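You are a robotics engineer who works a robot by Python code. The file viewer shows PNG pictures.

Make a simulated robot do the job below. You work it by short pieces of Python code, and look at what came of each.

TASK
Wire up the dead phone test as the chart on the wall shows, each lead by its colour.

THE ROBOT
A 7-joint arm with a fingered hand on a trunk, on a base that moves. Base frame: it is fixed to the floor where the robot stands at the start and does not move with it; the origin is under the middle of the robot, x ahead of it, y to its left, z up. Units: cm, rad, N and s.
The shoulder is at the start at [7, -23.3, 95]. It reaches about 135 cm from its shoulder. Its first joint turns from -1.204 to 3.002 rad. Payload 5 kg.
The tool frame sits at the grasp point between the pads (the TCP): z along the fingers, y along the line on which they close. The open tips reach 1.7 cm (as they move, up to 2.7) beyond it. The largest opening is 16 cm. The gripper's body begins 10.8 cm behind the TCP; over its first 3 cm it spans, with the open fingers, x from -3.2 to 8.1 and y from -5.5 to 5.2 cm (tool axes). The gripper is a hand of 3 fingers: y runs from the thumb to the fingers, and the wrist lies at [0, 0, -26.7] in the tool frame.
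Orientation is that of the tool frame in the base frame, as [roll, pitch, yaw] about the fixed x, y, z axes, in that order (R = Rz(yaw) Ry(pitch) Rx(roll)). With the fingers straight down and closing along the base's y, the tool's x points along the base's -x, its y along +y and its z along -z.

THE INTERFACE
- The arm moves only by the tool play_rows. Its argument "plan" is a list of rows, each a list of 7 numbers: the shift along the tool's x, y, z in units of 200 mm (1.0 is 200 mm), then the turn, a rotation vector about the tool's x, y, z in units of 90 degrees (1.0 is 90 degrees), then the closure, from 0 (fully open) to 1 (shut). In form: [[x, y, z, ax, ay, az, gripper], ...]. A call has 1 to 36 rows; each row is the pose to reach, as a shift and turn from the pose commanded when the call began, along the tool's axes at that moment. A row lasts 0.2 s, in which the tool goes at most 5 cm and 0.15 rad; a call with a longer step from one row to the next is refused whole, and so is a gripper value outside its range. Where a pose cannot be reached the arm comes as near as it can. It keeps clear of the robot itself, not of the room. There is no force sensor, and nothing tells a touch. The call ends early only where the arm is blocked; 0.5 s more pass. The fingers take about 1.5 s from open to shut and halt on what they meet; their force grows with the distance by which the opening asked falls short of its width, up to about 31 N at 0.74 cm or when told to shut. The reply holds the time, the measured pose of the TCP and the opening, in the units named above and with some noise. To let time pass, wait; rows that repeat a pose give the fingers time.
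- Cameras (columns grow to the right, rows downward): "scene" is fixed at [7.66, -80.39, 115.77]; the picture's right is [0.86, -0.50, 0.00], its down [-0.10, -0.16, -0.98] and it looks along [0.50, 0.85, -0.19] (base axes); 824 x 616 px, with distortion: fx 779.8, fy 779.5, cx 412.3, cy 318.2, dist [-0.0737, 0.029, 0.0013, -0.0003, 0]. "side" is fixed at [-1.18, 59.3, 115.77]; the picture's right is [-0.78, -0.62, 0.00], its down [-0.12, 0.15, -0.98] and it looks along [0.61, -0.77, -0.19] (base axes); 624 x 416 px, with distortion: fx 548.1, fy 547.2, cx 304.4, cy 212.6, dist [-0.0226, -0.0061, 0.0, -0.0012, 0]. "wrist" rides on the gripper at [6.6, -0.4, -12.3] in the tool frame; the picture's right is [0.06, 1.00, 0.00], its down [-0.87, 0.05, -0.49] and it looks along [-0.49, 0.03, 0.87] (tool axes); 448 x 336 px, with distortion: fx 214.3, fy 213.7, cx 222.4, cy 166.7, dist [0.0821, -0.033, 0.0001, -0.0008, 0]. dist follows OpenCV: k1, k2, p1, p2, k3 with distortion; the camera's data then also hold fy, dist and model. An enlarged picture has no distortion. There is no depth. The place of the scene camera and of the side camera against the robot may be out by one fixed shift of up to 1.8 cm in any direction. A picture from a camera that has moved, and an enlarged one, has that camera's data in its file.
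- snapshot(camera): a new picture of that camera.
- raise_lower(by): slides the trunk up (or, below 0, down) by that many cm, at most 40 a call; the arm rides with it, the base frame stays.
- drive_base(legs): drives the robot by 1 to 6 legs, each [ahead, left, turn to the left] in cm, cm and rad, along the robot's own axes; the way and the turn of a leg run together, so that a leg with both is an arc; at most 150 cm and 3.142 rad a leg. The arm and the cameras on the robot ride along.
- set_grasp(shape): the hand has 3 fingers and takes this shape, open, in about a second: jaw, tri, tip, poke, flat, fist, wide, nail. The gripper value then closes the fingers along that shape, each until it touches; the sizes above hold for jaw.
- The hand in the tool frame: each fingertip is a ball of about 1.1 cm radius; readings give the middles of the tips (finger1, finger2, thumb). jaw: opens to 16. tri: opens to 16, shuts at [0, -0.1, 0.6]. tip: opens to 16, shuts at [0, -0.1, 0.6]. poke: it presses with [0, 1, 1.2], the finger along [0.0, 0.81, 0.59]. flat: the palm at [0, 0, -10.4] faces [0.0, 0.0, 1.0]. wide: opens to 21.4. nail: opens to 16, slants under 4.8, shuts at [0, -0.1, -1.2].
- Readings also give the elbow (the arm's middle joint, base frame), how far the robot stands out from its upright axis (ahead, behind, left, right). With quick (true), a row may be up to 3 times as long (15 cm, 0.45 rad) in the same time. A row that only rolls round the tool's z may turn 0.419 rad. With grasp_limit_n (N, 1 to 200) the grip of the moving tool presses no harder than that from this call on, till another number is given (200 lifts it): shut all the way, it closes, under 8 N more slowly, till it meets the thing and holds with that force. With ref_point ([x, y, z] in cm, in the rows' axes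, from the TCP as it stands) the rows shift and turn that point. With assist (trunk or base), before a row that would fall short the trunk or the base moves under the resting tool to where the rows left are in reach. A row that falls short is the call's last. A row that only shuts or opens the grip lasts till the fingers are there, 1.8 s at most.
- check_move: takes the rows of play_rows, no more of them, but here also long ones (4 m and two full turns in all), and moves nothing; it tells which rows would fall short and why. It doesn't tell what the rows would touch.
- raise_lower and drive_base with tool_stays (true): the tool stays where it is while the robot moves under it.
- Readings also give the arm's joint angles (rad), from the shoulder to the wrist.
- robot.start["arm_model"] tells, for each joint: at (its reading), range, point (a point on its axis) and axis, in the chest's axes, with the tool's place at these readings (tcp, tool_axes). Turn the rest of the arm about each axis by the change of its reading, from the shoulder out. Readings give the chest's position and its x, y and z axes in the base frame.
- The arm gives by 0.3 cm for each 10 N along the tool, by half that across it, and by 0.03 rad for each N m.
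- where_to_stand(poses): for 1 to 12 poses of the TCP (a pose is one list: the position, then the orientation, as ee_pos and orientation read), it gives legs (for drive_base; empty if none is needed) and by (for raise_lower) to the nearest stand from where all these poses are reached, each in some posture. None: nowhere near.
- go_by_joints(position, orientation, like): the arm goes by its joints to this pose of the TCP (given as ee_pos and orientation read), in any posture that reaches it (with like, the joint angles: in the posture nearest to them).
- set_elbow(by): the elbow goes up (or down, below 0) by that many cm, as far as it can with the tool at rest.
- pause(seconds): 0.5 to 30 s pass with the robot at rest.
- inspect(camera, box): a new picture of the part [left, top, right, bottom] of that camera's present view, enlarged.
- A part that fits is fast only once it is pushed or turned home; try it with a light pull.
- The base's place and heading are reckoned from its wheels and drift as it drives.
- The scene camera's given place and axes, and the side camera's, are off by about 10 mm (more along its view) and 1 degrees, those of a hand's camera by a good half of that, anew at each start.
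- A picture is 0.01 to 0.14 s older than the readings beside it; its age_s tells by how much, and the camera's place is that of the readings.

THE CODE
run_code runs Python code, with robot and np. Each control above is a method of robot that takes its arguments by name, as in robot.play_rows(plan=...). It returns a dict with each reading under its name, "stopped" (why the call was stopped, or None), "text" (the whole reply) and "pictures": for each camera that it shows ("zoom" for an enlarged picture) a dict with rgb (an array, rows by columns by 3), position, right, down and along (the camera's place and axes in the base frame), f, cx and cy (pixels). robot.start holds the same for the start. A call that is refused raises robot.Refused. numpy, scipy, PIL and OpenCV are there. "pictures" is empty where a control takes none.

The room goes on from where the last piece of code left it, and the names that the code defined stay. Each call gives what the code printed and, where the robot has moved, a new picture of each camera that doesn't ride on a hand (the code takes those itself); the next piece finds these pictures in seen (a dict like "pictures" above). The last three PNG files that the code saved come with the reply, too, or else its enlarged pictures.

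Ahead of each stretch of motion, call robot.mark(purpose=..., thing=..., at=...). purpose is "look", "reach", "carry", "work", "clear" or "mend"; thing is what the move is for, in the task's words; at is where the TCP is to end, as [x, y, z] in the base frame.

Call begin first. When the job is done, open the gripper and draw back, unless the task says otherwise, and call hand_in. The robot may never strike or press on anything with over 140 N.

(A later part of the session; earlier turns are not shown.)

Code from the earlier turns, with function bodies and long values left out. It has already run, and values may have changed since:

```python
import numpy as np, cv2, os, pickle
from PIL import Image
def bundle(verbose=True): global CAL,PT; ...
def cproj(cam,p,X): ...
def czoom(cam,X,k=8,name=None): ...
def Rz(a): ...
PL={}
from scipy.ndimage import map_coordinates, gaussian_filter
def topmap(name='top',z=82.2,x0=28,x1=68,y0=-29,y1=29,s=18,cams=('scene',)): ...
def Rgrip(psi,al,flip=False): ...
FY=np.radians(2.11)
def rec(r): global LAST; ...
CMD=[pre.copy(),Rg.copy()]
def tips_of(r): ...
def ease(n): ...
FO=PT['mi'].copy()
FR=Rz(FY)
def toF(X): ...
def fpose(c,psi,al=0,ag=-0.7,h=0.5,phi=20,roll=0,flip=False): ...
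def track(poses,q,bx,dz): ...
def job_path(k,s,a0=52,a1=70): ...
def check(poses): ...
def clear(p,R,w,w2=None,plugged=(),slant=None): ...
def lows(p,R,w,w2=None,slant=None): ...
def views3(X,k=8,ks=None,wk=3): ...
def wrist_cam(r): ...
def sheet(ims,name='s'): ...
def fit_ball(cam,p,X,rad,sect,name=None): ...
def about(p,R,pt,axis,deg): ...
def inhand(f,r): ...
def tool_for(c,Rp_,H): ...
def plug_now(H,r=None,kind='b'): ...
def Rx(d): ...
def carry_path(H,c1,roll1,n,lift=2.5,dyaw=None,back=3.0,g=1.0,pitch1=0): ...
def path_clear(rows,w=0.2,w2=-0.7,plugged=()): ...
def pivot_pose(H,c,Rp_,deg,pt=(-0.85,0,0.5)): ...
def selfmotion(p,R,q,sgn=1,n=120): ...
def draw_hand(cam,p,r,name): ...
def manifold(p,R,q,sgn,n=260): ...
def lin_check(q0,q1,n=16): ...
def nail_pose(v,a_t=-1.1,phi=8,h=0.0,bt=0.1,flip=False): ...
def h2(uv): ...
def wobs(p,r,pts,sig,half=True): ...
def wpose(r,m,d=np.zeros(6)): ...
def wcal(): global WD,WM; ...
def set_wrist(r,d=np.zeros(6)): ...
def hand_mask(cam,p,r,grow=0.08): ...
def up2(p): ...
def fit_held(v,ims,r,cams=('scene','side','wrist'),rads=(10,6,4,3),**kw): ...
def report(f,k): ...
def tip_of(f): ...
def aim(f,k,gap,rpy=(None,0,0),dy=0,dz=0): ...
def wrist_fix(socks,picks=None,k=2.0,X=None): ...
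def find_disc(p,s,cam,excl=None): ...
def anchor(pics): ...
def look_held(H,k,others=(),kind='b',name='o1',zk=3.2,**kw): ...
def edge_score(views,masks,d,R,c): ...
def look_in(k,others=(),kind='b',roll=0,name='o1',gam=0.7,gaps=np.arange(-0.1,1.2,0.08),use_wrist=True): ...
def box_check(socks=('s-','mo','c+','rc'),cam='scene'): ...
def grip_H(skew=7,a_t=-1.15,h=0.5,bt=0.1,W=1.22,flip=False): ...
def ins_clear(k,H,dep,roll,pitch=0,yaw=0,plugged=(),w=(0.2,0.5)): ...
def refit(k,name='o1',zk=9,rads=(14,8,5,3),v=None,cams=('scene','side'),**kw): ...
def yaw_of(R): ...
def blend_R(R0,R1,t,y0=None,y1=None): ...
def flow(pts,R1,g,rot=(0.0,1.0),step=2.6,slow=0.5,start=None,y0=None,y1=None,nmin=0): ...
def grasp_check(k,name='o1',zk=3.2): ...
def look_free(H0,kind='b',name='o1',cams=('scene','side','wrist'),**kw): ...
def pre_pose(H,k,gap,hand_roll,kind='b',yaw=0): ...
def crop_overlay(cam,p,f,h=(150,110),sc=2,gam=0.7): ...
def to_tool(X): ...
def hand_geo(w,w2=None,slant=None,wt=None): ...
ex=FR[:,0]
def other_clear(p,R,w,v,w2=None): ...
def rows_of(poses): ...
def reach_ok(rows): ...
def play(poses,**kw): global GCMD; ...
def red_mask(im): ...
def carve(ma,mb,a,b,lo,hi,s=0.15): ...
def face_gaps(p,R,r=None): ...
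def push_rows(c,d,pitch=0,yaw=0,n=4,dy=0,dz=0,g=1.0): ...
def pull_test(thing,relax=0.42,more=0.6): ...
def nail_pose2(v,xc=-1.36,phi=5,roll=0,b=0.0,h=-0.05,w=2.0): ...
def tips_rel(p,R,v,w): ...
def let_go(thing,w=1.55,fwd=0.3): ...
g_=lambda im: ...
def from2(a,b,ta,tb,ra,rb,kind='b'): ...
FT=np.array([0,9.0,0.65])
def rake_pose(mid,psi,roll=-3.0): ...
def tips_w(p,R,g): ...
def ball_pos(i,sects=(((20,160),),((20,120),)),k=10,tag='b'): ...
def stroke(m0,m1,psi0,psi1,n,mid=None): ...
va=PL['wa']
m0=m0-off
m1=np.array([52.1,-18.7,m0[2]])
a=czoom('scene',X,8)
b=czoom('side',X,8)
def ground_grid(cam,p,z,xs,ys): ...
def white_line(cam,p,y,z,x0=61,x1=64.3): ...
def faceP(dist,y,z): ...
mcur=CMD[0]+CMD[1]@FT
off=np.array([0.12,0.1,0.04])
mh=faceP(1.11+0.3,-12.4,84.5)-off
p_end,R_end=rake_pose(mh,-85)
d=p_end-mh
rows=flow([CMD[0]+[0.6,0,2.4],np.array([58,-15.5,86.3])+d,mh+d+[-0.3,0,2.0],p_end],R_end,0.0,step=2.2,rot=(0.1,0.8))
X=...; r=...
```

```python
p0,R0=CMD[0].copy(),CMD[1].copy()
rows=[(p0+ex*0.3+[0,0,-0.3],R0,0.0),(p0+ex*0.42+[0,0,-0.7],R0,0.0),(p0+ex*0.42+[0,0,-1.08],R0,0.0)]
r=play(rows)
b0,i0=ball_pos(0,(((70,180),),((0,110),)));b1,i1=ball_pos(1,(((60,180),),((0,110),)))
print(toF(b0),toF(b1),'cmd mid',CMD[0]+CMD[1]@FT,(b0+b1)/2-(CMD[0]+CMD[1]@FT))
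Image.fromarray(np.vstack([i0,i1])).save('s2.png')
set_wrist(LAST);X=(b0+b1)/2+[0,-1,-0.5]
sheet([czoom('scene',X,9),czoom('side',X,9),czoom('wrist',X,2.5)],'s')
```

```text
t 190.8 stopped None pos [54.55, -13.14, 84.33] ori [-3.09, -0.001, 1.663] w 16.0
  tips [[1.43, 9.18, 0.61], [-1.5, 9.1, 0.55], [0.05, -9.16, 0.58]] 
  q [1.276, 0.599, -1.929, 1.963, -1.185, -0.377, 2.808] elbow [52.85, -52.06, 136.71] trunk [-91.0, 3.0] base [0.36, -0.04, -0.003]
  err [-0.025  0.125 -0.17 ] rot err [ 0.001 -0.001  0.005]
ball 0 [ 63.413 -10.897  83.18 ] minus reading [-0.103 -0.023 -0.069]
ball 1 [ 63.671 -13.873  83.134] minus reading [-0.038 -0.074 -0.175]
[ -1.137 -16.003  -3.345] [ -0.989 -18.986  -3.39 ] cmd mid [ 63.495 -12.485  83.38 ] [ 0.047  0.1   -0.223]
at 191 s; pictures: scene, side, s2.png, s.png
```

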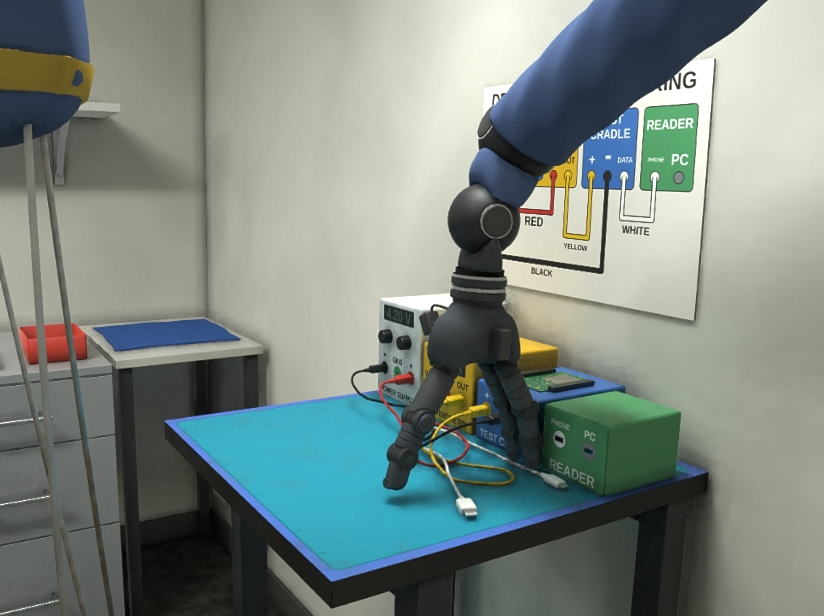

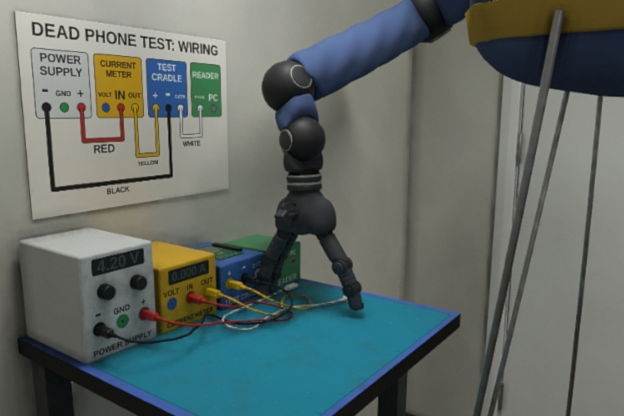

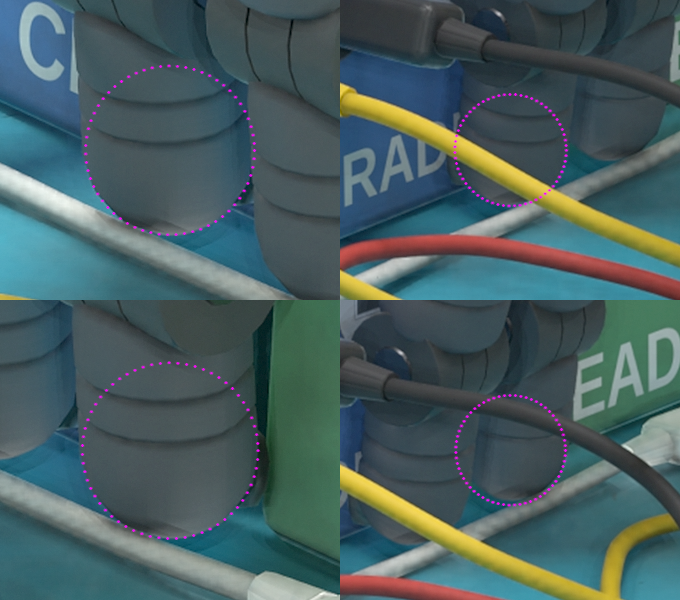

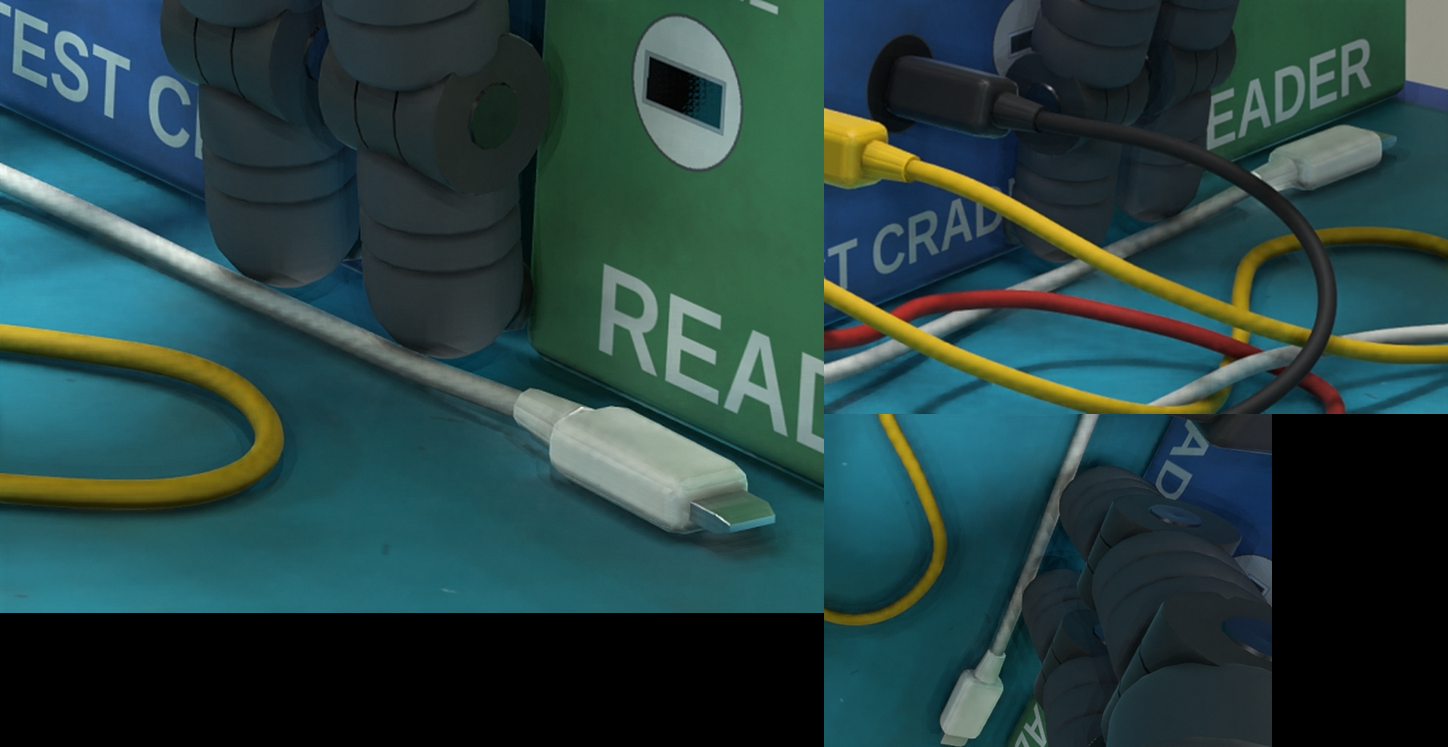

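```python
m0=CMD[0]+CMD[1]@FT
pts=[m0+np.array(v) for v in ((-0.3,0,-0.1),(-0.9,-0.05,-0.2),(-1.7,-0.25,-0.26),(-2.5,-0.6,-0.28),(-3.0,-0.9,-0.28))]
rows=[rake_pose(m,-85)+(0.0,) for m in pts]
robot.mark(purpose='work',thing='white lead, draw small plug away from the reader',at=(rows[-1][0]+[-3,-2,0]).tolist())
r=play(rows);print(tips_of(r))
set_wrist(LAST);X=np.array([60,-16,82.6])
sheet([czoom('scene',X,6.5),czoom('side',X,8),czoom('wrist',X,1.8)],'s')
```

```text
t 192.3 stopped None pos [51.55, -13.91, 84.26] ori [-3.096, -0.003, 1.664] w 16.0
  tips [[1.43, 9.18, 0.61], [-1.5, 9.1, 0.55], [0.05, -9.16, 0.58]] 
  q [1.267, 0.621, -1.95, 2.023, -1.178, -0.421, 2.84] elbow [52.16, -53.46, 136.19] trunk [-91.0, 3.0] base [0.36, -0.04, -0.003]
  err [-0.025  0.255  0.04 ] rot err [ 0.004 -0.006  0.006]
[[ 60.52  -11.632  83.237]
 [ 60.715 -14.557  83.291]
 [ 42.408 -14.714  84.098]]
at 192 s; pictures: scene, side, s.png
```

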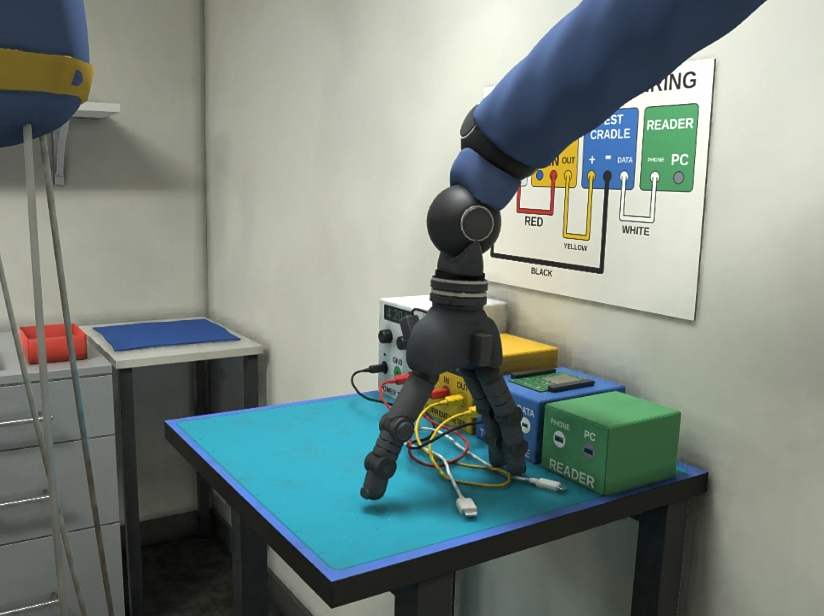

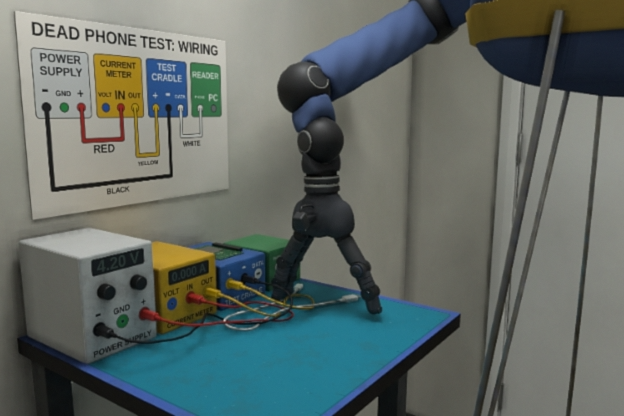

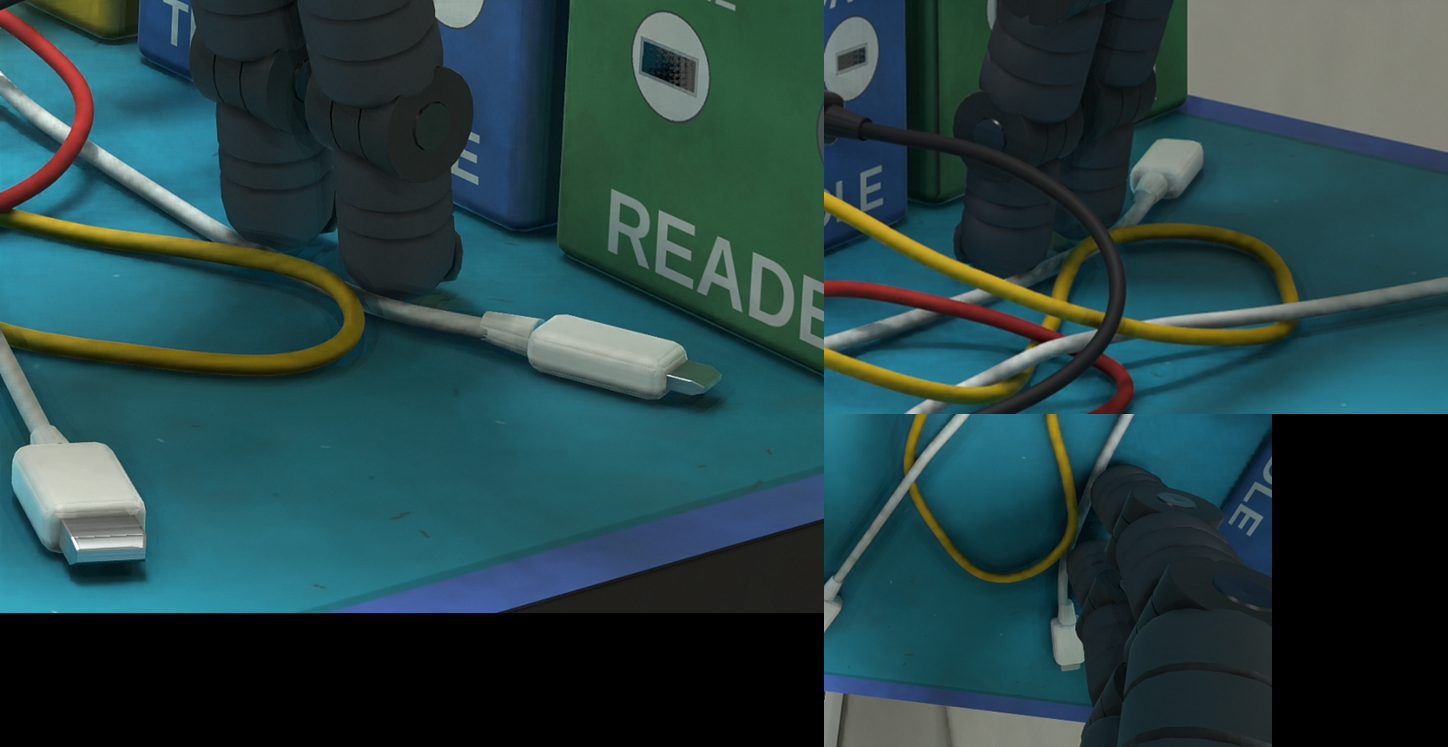

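```python
v=dict(c=np.array([61.7,-19.1,82.43]),yaw=np.radians(-68),R=Rz(np.radians(-68)),kind='wc')
f=refit('wc','o1',v=v,rads=(30,14,8,5,3),prior=(1,1,0.1,0.03,0.05,0.3))
v=dict(c=np.array([50.1,-19.9,82.48]),yaw=np.radians(-106),R=Rz(np.radians(-106)),kind='wa')
f=refit('wa','o2',v=v,rads=(30,14,8,5,3),prior=(1,1,0.1,0.03,0.05,0.3))
topmap('top',x0=42,y1=10,s=32,z=82.25)
```

```text
wc [ 61.539 -19.214  82.426] moved [-1.417 -0.547  0.008] rpy [ -3.417  -0.198 -66.051] 0.48
wa [ 50.25  -19.805  82.497] moved [-7.214  0.463  0.013] rpy [   0.053   -0.614 -111.884] 0.52
at 192 s; pictures: o1.png, o2.png, top.png
```

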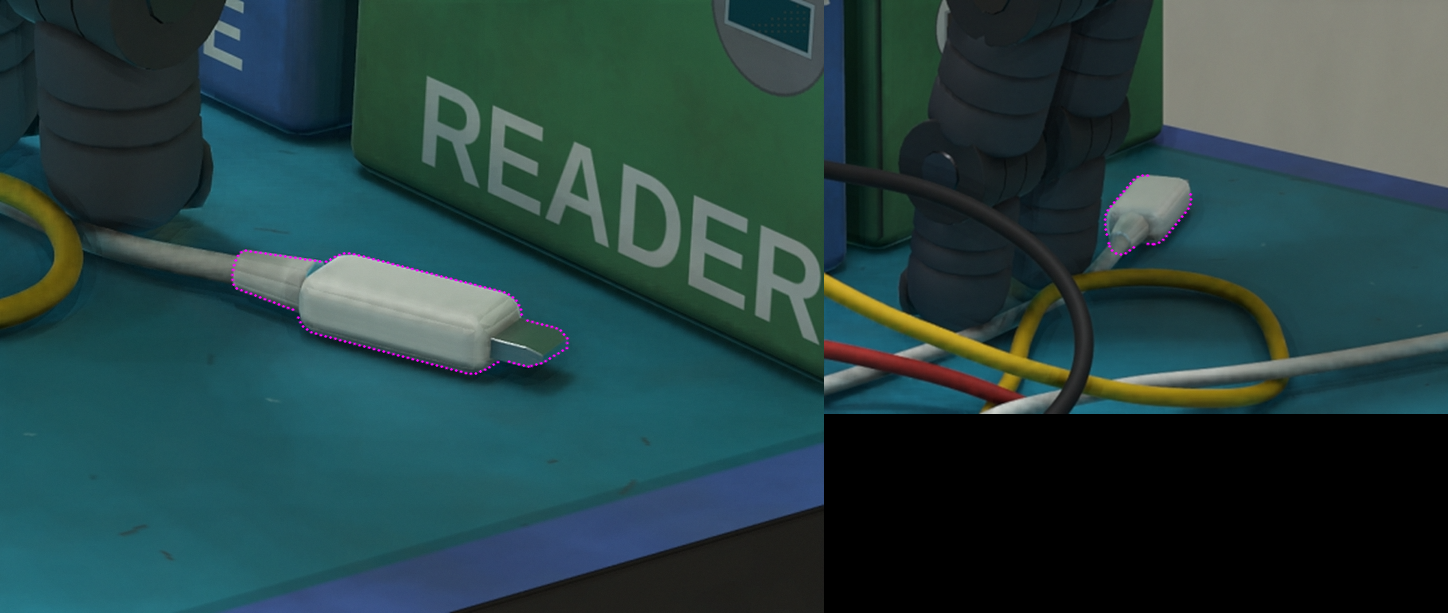

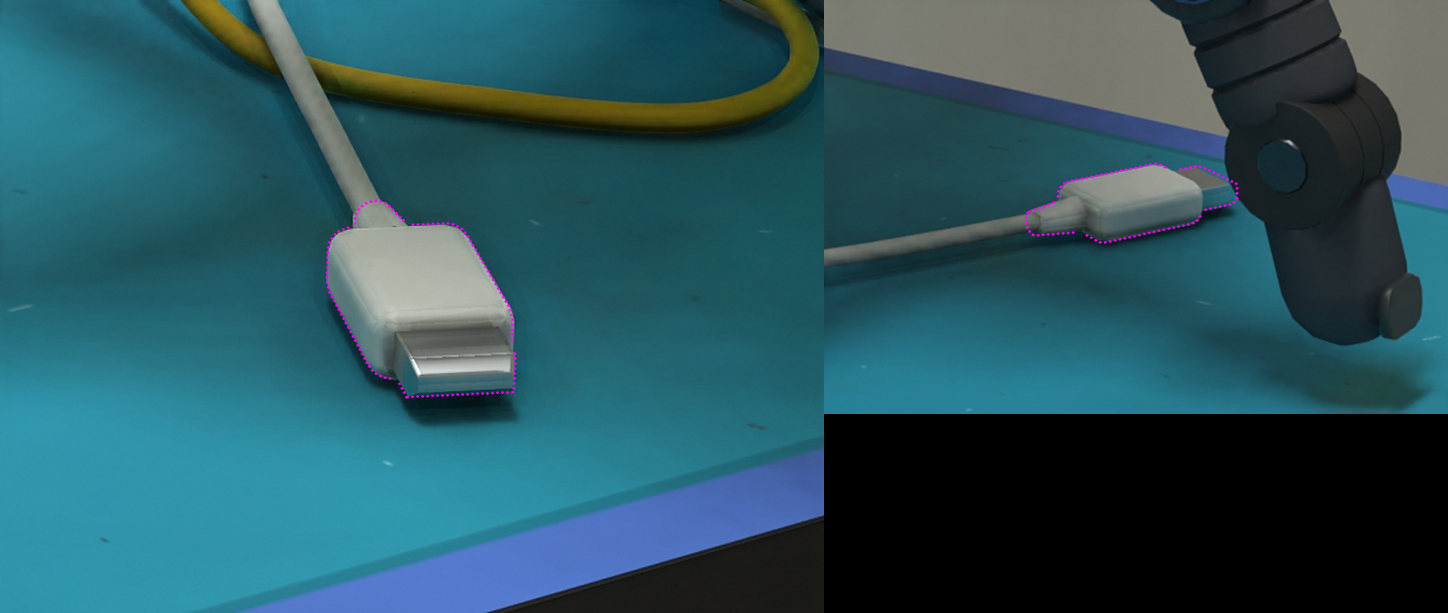

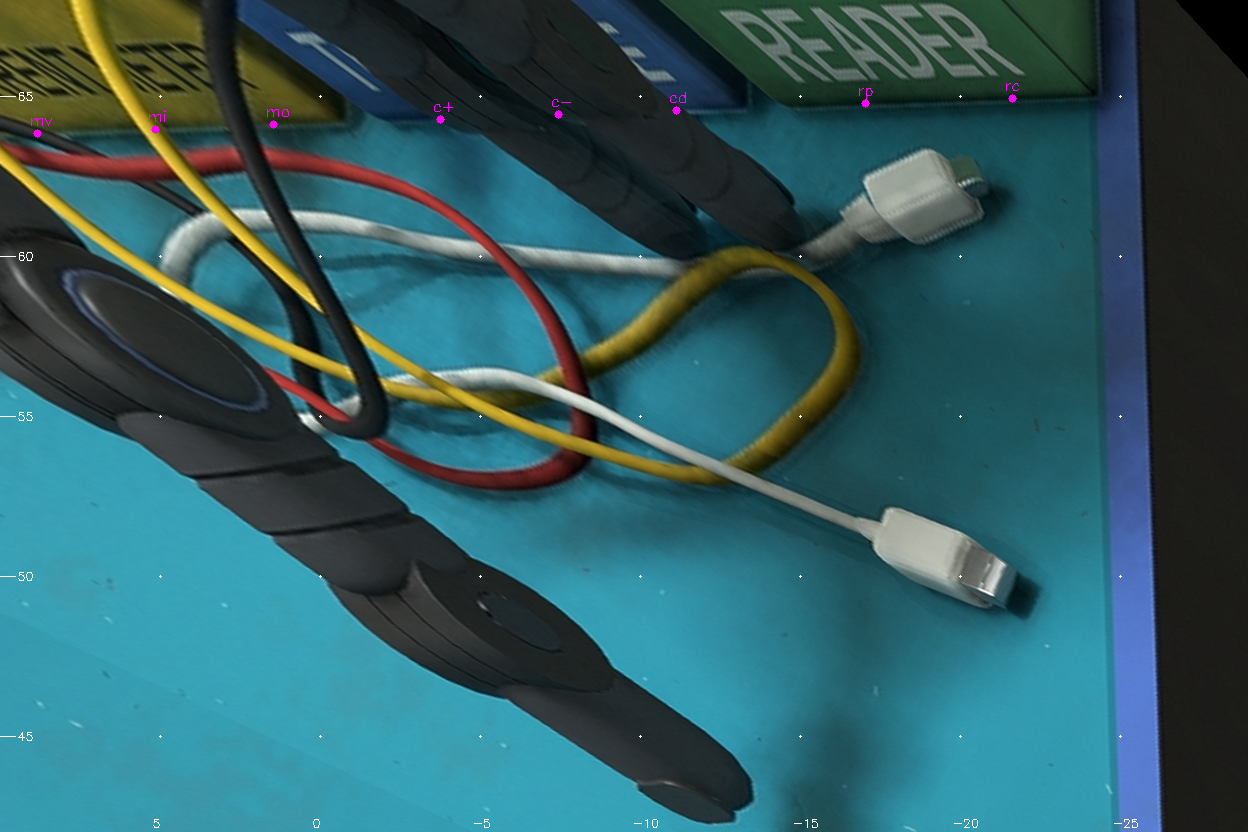

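```python
m0=CMD[0]+CMD[1]@FT;m1=m0+np.array([-4.3,-1.9,-0.08])
rows=stroke(m0,m1,-85,-84,7)
robot.mark(purpose='work',thing='white lead, draw small plug away from the reader',at=rows[-1][0].tolist())
r=play(rows);print(tips_of(r))
set_wrist(LAST);X=np.array([56.5,-18,82.6])
a=czoom('scene',X,6.5);b=czoom('side',X,8);sheet([a,b,czoom('wrist',X,1.8)],'s')
topmap('top',x0=42,y1=10,s=32,z=82.25)
```

```text
t 194.3 stopped None pos [47.54, -16.0, 83.96] ori [-3.101, 0.002, 1.676] w 16.0
  tips [[1.43, 9.18, 0.61], [-1.5, 9.1, 0.55], [0.05, -9.16, 0.58]] 
  q [1.243, 0.667, -1.969, 2.105, -1.182, -0.489, 2.855] elbow [50.78, -55.54, 135.82] trunk [-91.0, 3.0] base [0.36, -0.04, -0.003]
  err [ 0.25  0.22 -0.18] rot err [-0.001 -0.012  0.   ]
[[ 56.487 -13.619  82.975]
 [ 56.718 -16.541  83.044]
 [ 38.41  -16.914  83.752]]
at 194 s; pictures: scene, side, s.png, top.png
```

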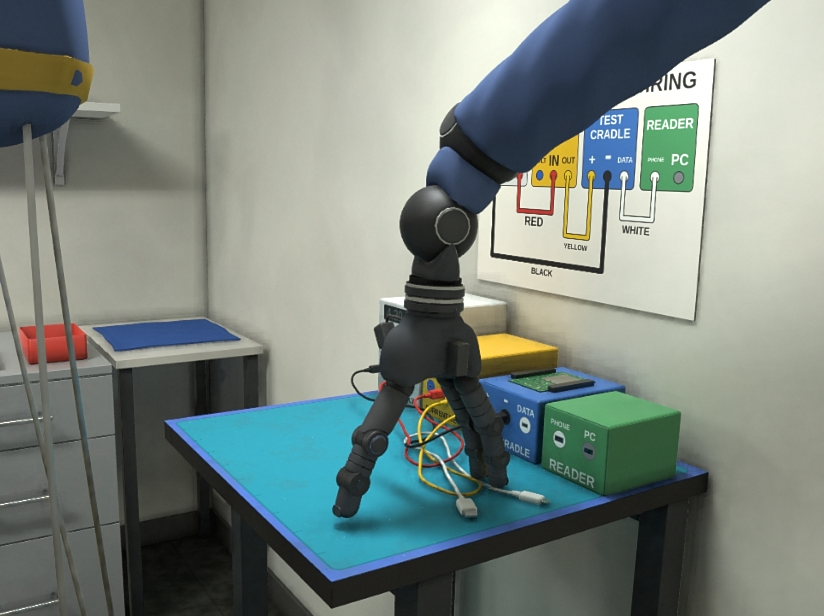

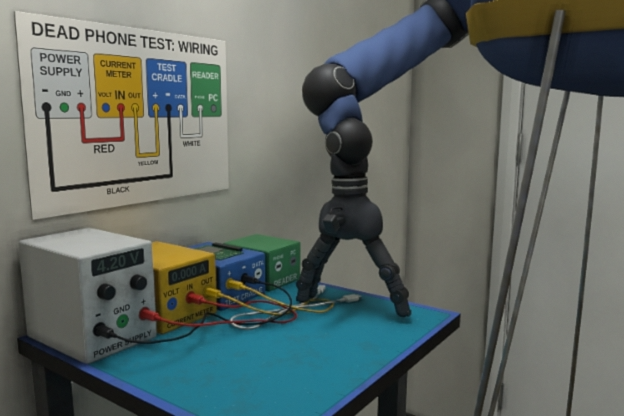

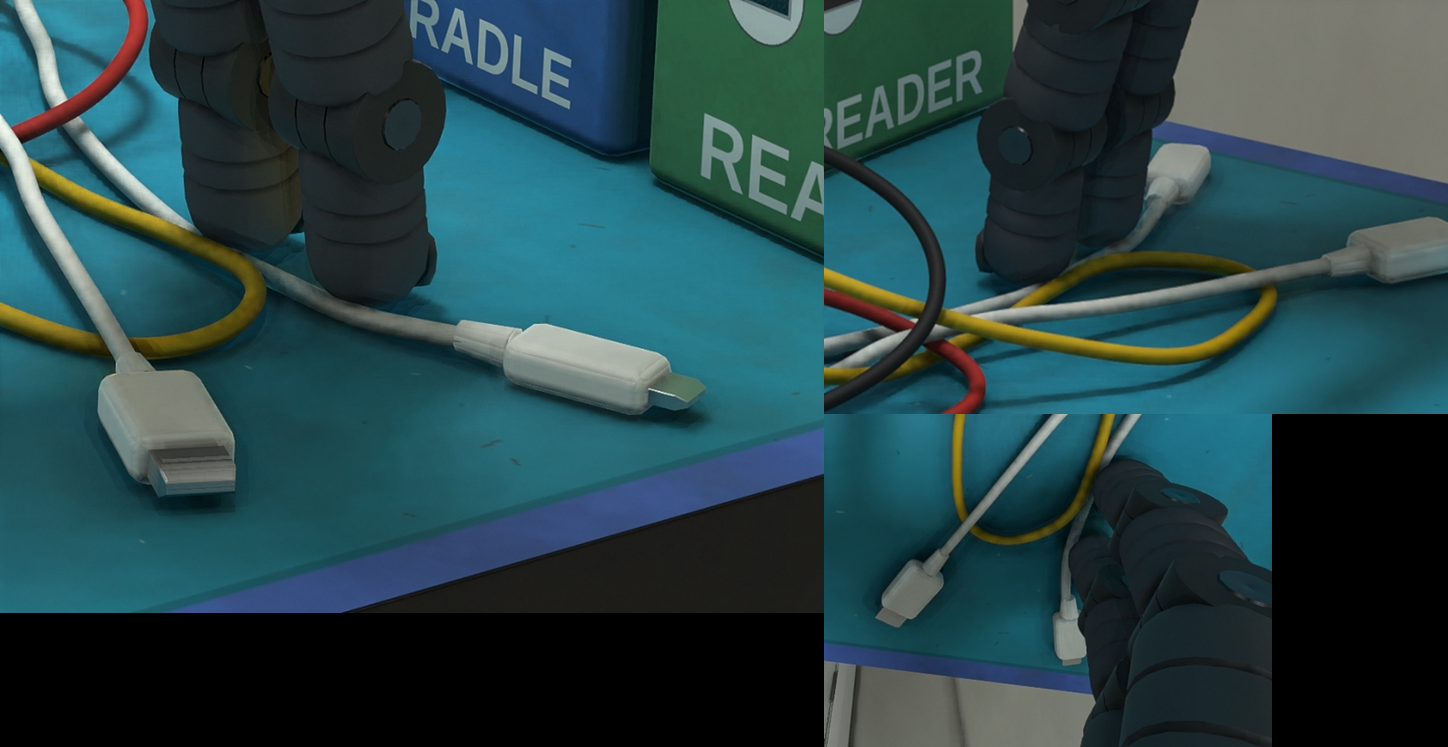

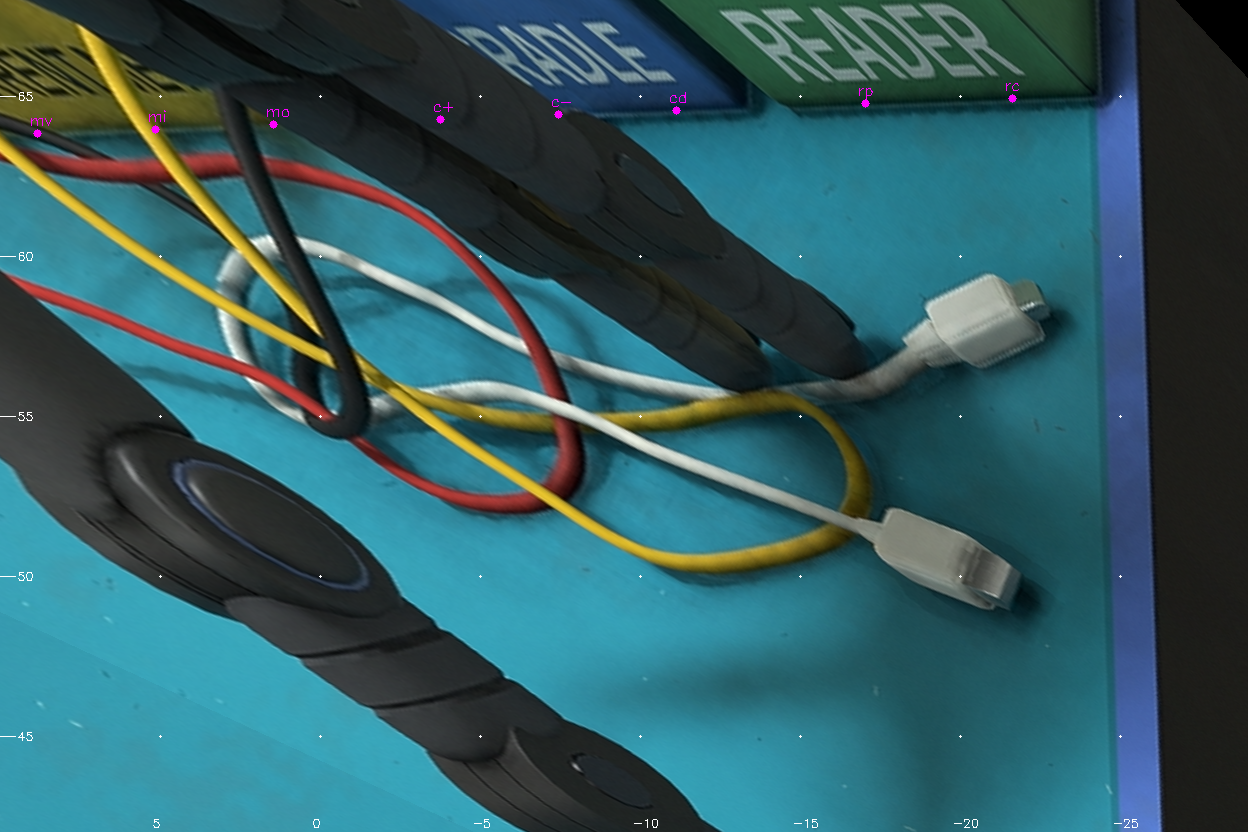

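```python
v=dict(c=np.array([57.65,-21.15,82.43]),yaw=np.radians(-68),R=Rz(np.radians(-68)),kind='wc')
f=refit('wc','o1',v=v,rads=(30,14,8,5,3),prior=(1,1,0.1,0.01,0.05,0.3))
vc=PL['wc'];print(toF(vc['c']))
for phi in (0,3,6):
  for roll in (0,3):
    for w in (2.1,3.0):
        p,R=nail_pose2(vc,-1.36,phi,roll,-(w-2.1)/2,h=-0.08,w=w);print(phi,roll,w,clear(p,R,w,w),other_clear(p,R,w,PL['wa'])['body'],tips_rel(p,R,vc,w))
for zc in (-0.45,):
  for inroll in (-6,-3,0):
    Hh=(np.array([-1.36,-0.1,zc]),Rgrip(0,0).T@Rx(inroll))
    for k,pl,kind in(('cd',('c-',),'wc'),):
        c=PT[k]-ex*1.27;p,R=tool_for(c,FR,Hh);print(inroll,clear(p,R,0.7,-0.6,pl),clear(p,R,1.6,1.6,pl))
```

```text
wc [ 57.699 -21.105  82.414] moved [-3.839 -1.892 -0.013] rpy [ -3.506  -0.104 -65.176] 0.46
[ -7.223 -25.994  -4.111]
0 0 2.1 {'table': (-0.08, 'f1nail'), 'reader': (-0.49, 'f2drum')} (1.04, 'tdrum') [[-2.86, 2.2, 0.83], [0.14, 2.2, 0.83], [-1.36, -2.2, 0.98]]
0 0 3.0 {'table': (-0.08, 'f1nail'), 'reader': (-0.27, 'f2drum')} (0.56, 'tdrum') [[-2.86, 2.2, 0.83], [0.14, 2.2, 0.83], [-1.36, -3.1, 0.98]]
0 3 2.1 {'table': (-0.08, 'tnail'), 'reader': (-0.24, 'f2drum')} (0.91, 'tdrum') [[-2.86, 2.17, 0.98], [0.14, 2.17, 0.98], [-1.36, -2.23, 0.9]]
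0 3 3.0 {'table': (-0.08, 'tnail'), 'reader': (-0.01, 'f2drum')} (0.41, 'tdrum') [[-2.86, 2.17, 1.03], [0.14, 2.17, 1.03], [-1.36, -3.13, 0.91]]
3 0 2.1 {'table': (-0.08, 'f1nail'), 'reader': (-0.38, 'f2drum')} (1.14, 'tdrum') [[-2.97, 2.05, 0.83], [0.02, 2.2, 0.83], [-1.24, -2.27, 0.98]]
3 0 3.0 {'table': (-0.08, 'f1nail'), 'reader': (-0.16, 'f2drum')} (0.71, 'tdrum') [[-2.97, 2.05, 0.83], [0.02, 2.2, 0.83], [-1.2, -3.17, 0.98]]
3 3 2.1 {'table': (-0.08, 'tnail'), 'reader': (-0.14, 'f2drum')} (1.02, 'tdrum') [[-2.97, 2.02, 0.98], [0.03, 2.17, 0.98], [-1.24, -2.3, 0.9]]
3 3 3.0 {'table': (-0.08, 'tnail'), 'reader': (0.08, 'f2drum')} (0.67, 'tdrum') [[-2.97, 2.02, 1.03], [0.03, 2.17, 1.03], [-1.19, -3.2, 0.91]]
6 0 2.1 {'table': (-0.08, 'f1nail'), 'reader': (-0.26, 'f2drum')} (1.27, 'tdrum') [[-3.07, 1.89, 0.83], [-0.09, 2.2, 0.83], [-1.12, -2.33, 0.98]]
6 0 3.0 {'table': (-0.08, 'f1nail'), 'reader': (-0.04, 'f2drum')} (0.95, 'tdrum') [[-3.07, 1.89, 0.83], [-0.09, 2.2, 0.83], [-1.03, -3.23, 0.98]]
6 3 2.1 {'table': (-0.08, 'tnail'), 'reader': (-0.02, 'f2drum')} (1.16, 'tdrum') [[-3.07, 1.86, 0.98], [-0.09, 2.17, 0.98], [-1.12, -2.36, 0.9]]
6 3 3.0 {'table': (-0.08, 'tnail'), 'reader': (0.2, 'f2drum')} (0.93, 'tdrum') [[-3.07, 1.86, 1.03], [-0.09, 2.17, 1.03], [-1.03, -3.26, 0.91]]
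-6 {'cradle': (-0.0, 'f2drum'), 'reader': (1.38, 'tdrum'), 'plug c-': (-0.0, 'f2d')} {'cradle': (-0.0, 'f2drum'), 'reader': (1.38, 'tdrum'), 'plug c-': (-0.3, 'f2d')}
-3 {'cradle': (-0.0, 'f2drum'), 'reader': (1.38, 'tdrum'), 'plug c-': (-0.17, 'f2d')} {'cradle': (-0.0, 'f2drum'), 'reader': (1.38, 'tdrum'), 'plug c-': (-0.46, 'f2d')}
0 {'cradle': (-0.0, 'f2drum'), 'reader': (1.38, 'tdrum'), 'plug c-': (-0.33, 'f2d')} {'cradle': (-0.0, 'f2drum'), 'reader': (1.38, 'tdrum'), 'plug c-': (-0.61, 'f2d')}
at 194 s; pictures: o1.png
```

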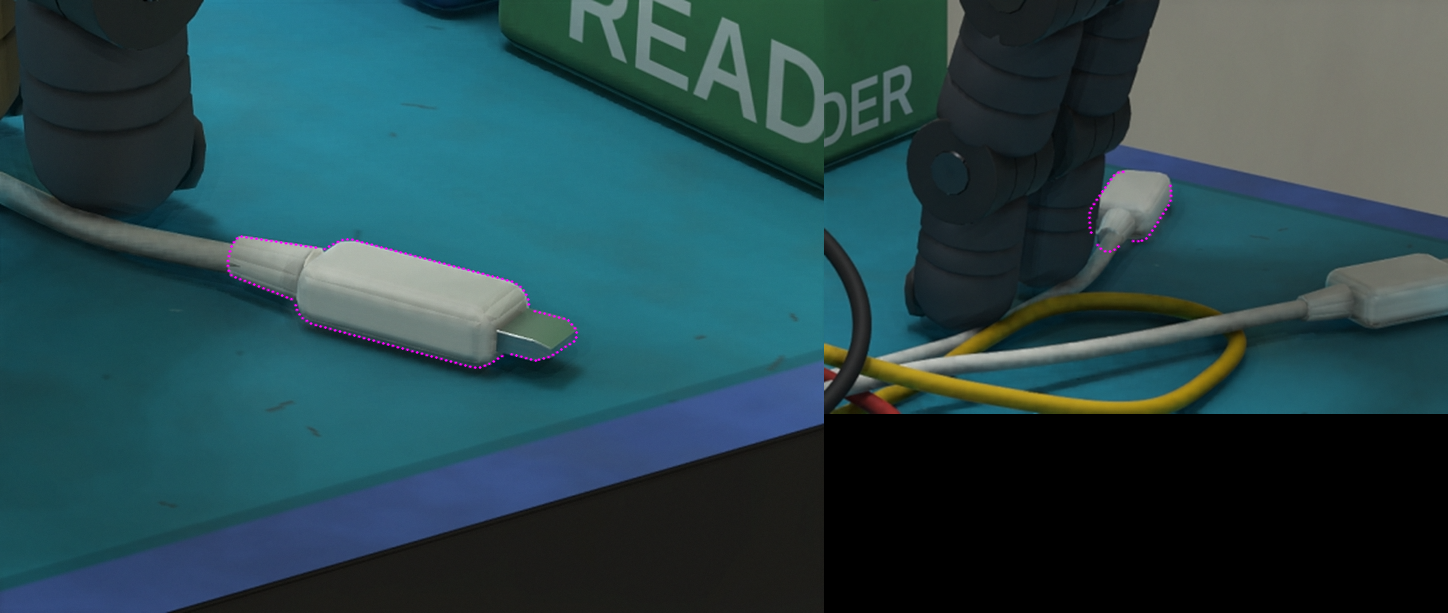

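```python
m0=CMD[0]+CMD[1]@FT+np.array([0,0,0.1]);m1=m0+np.array([-1.0,-0.35,0.0])
rows=[rake_pose(m0+(m1-m0)*s,-84)+(0.0,) for s in (0.45,1.0)]
robot.mark(purpose='work',thing='white lead, draw small plug away from the reader',at=rows[-1][0].tolist())
r=play(rows)
v=dict(PL['wc']);v['c']=v['c']+[-1.0,-0.35,0];f=refit('wc','o2',v=v,rads=(30,14,8,5,3),prior=(1,1,0.1,0.01,0.05,0.3));vc=PL['wc']
GW=1-2.1/16
pg,Rg=nail_pose2(vc,-1.36,4,0,0,h=-0.1,w=2.1);hov=pg+[0,0,2.0]
print(clear(pg,Rg,2.1,2.1),other_clear(pg,Rg,2.1,PL['wa']))
rows=flow([CMD[0]+[0.3,0,3.0],(CMD[0]+hov)/2+[-1,0,3.3],hov+[-0.3,0,2.5],hov],Rg,0,rot=(0.15,0.85),step=2.0,nmin=14)
n=len(rows);rows=[(p,R,float(GW*np.clip((i-1)/8,0,1))) for i,(p,R,g) in enumerate(rows)]
for p,R,g in rows:
    T=tips_w(p,R,g);w=16*(1-g);K=np.array([[-2.7,max(2.3+w/2,7.8 if w<2.5 else 9.2),-5]])@R.T+p;print(p.round(1),round(g,2),T[:,2].round(1),toF(K)[0,0].round(1))
```

```text
t 195.2 stopped None pos [46.32, -16.39, 84.16] ori [-3.099, 0.003, 1.674] w 15.97
  tips [[1.44, 8.77, 0.65], [-1.49, 8.99, 0.66], [0.05, -9.16, 0.58]] 
  q [1.244, 0.674, -1.981, 2.121, -1.178, -0.496, 2.866] elbow [50.08, -55.73, 135.98] trunk [-91.0, 3.0] base [0.36, -0.04, -0.003]
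  err [ 0.03  0.18 -0.08] rot err [-0.002 -0.01  -0.002]
wc [ 56.641 -21.579  82.443] moved [-1.058 -0.474  0.029] rpy [ -3.465  -0.101 -65.058] 0.45
{'table': (-0.1, 'f1nail'), 'reader': (0.74, 'f2drum')} {'body': (0.63, 'tdrum'), 'relief': (1.74, 'tdrum'), 'cable': (1.87, 'tdrum'), 'pin': (1.19, 'tdrum')}
[ 46.3 -16.6  84.6] 0.0 [83.4 83.4 84.4] -7.7
[ 46.5 -16.6  85.2] 0.0 [84.1 84.1 85. ] -7.6
[ 46.8 -16.7  86. ] 0.11 [84.9 84.9 85.7] -8.1
[ 47.5 -17.   86.7] 0.22 [84.7 84.7 85.4] -7.6
[ 48.5 -17.5  87.1] 0.33 [85.2 85.2 85.7] -6.6
[ 49.7 -18.1  87.2] 0.43 [85.3 85.3 85.7] -5.4
[ 50.9 -18.6  87.1] 0.54 [85.3 85.3 85.6] -4.2
[ 52.2 -19.1  87. ] 0.65 [85.2 85.2 85.4] -3.0
[ 53.4 -19.5  86.7] 0.76 [87.9 87.9 88. ] -1.8
[ 54.5 -19.9  86.3] 0.87 [87.5 87.5 87.5] -2.1
[ 55.3 -20.2  85.7] 0.87 [86.9 86.9 86.9] -1.4
[ 55.8 -20.3  85. ] 0.87 [86.2 86.2 86.2] -0.9
[ 56.  -20.4  84.4] 0.87 [85.6 85.6 85.6] -0.7
[ 56.  -20.4  84.1] 0.87 [85.3 85.3 85.3] -0.7
at 195 s; pictures: scene, side, o2.png
```

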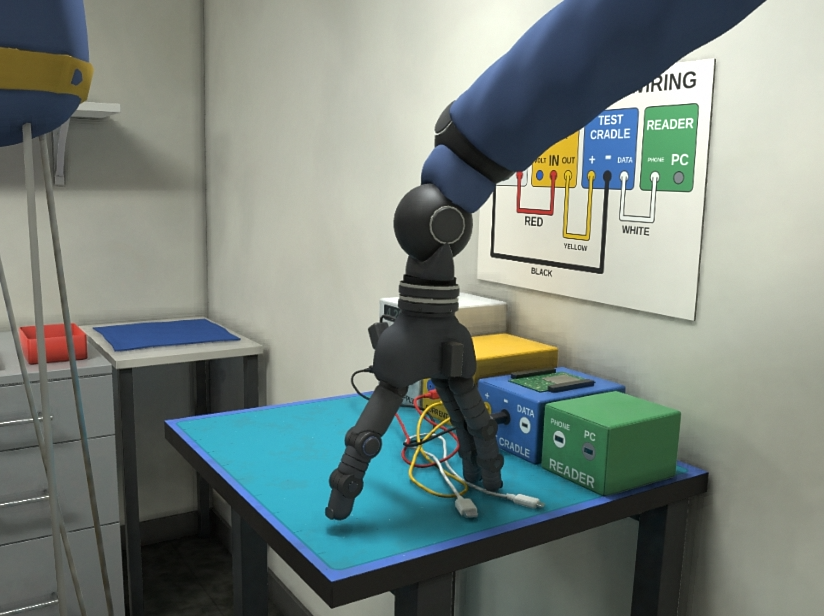

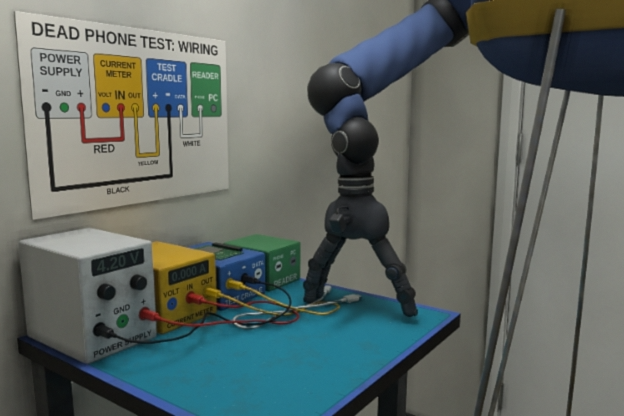

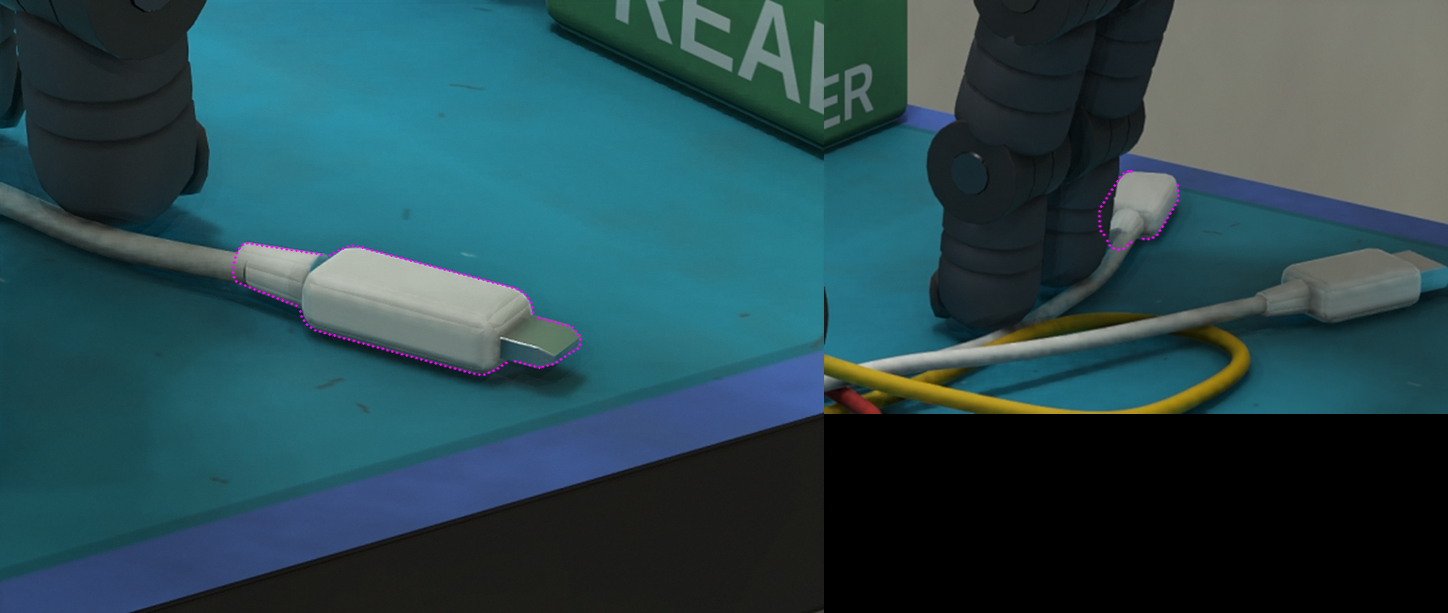

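```python
rows=flow([CMD[0]+[0.3,0,3.0],(CMD[0]+hov)/2+[-1,0,3.3],hov+[-0.3,0,2.5],hov],Rg,0,rot=(0.15,0.85),step=2.0,nmin=18)
rows=[(p,R,float(GW*np.clip((i-1)/8,0,1))) for i,(p,R,g) in enumerate(rows)]
print([round(p[2],1) for p,R,g in rows])
if reach_ok(rows):
    robot.mark(purpose='reach',thing='white lead, small plug',at=pg.tolist())
    r=play(rows,grasp_limit_n=12)
    Image.fromarray(czoom('scene',PL['wc']['c']+[0,1,1],6)['rgb']).save('s.png')
    f,Tf=grasp_check('wc')
```

```text
[np.float64(84.5), np.float64(84.9), np.float64(85.4), np.float64(86.1), np.float64(86.7), np.float64(87.0), np.float64(87.2), np.float64(87.2), np.float64(87.1), np.float64(87.0), np.float64(86.9), np.float64(86.6), np.float64(86.2), np.float64(85.8), np.float64(85.2), np.float64(84.7), np.float64(84.3), np.float64(84.1)]
t 199.4 stopped None pos [56.1, -20.18, 84.04] ori [-3.14, 0.001, 2.076] w 2.11
  tips [[1.5, 2.17, -1.24], [-1.56, 2.13, -1.2], [0.04, -2.26, -1.42]] 
  q [1.311, 0.721, -1.983, 1.984, -1.101, -0.41, 2.274] elbow [49.59, -58.07, 139.23] trunk [-91.0, 3.0] base [0.36, -0.04, -0.003]
  err [ 0.073  0.185 -0.013] rot err [-0.002  0.001  0.   ]
  seen from wrist: shift [-0.072 -0.126  0.008] dyaw -2.0 med 1.02
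  shut tips in plug frame [[-3.09, 1.57, 2.74], [-0.1, 1.89, 2.74], [-1.26, -1.47, 2.89]] open [[-3.15, 2.18, 2.82], [-0.1, 2.46, 2.79], [-1.24, -2.07, 3.01]]
at 199 s; pictures: scene, side, s.png, o1.png
```

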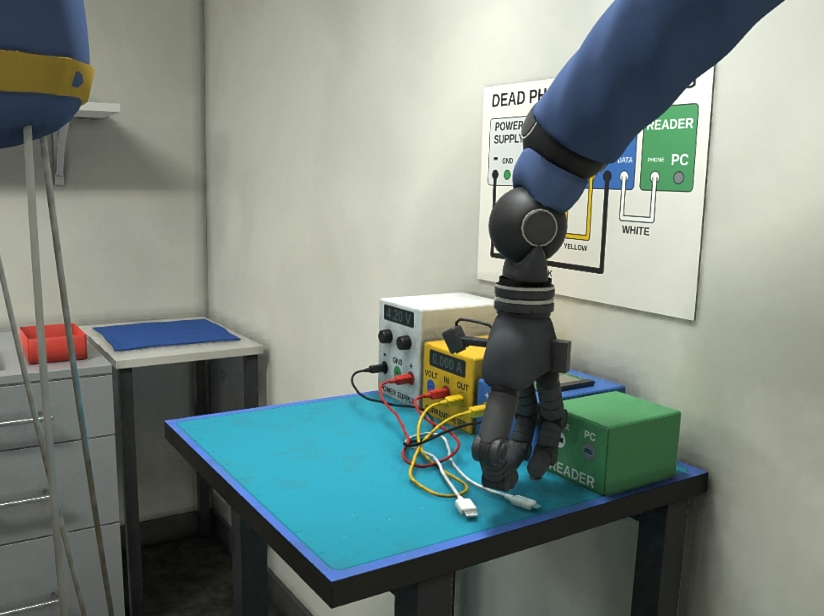

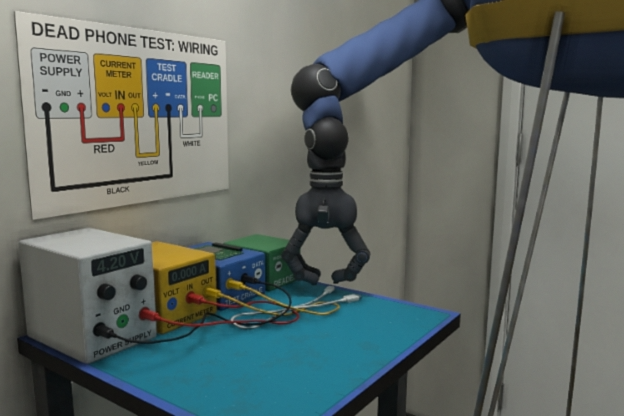

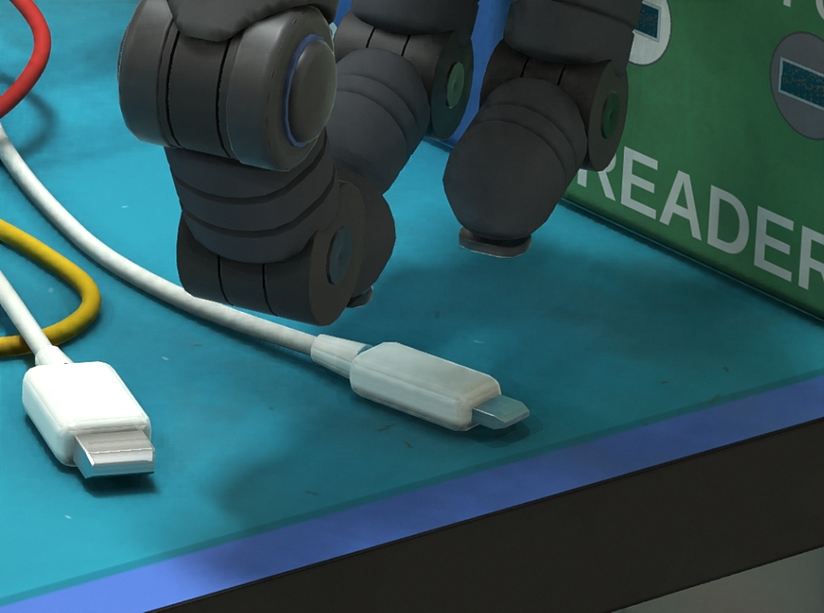

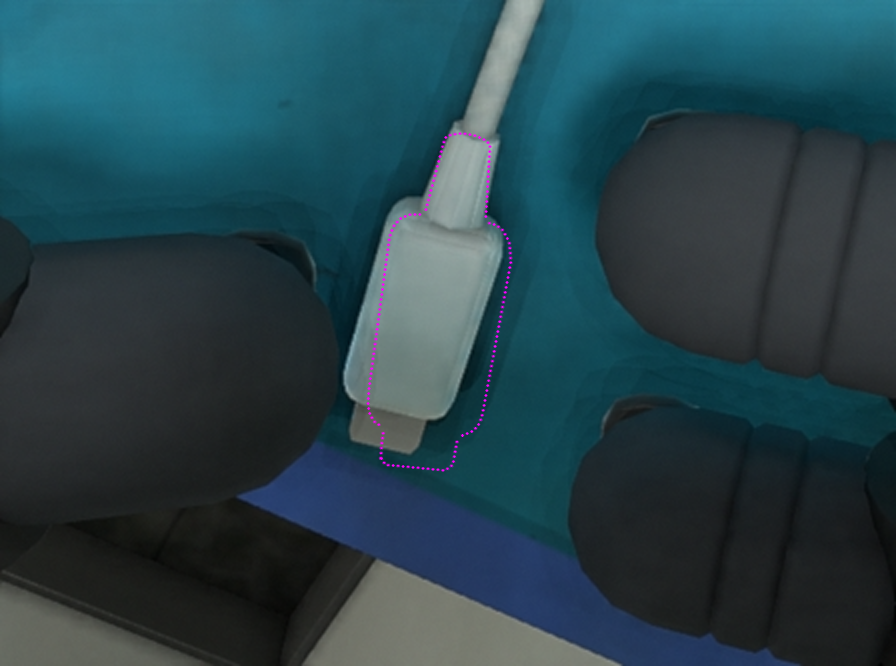

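```python
v=dict(c=np.array([56.3,-21.5,82.43]),yaw=np.radians(-73),R=Rz(np.radians(-73)),kind='wc')
f=refit('wc','o2',v=v,rads=(30,14,8,5,3),prior=(1,1,0.1,0.01,0.05,0.3))
PL['wc']['R']=Rz(PL['wc']['yaw'])
f,Tf=grasp_check('wc')
```

```text
wc [ 56.173 -21.628  82.424] moved [-0.468 -0.049 -0.018] rpy [ -3.792   0.224 -73.878] 0.49
  seen from wrist: shift [-0.132  0.104  0.   ] dyaw -0.1 med 0.51
  shut tips in plug frame [[-3.09, 1.41, 2.76], [-0.17, 2.08, 2.76], [-0.91, -1.39, 2.92]] open [[-3.23, 2.01, 2.85], [-0.24, 2.65, 2.81], [-0.81, -1.99, 3.04]]
at 199 s; pictures: o2.png, o1.png
```

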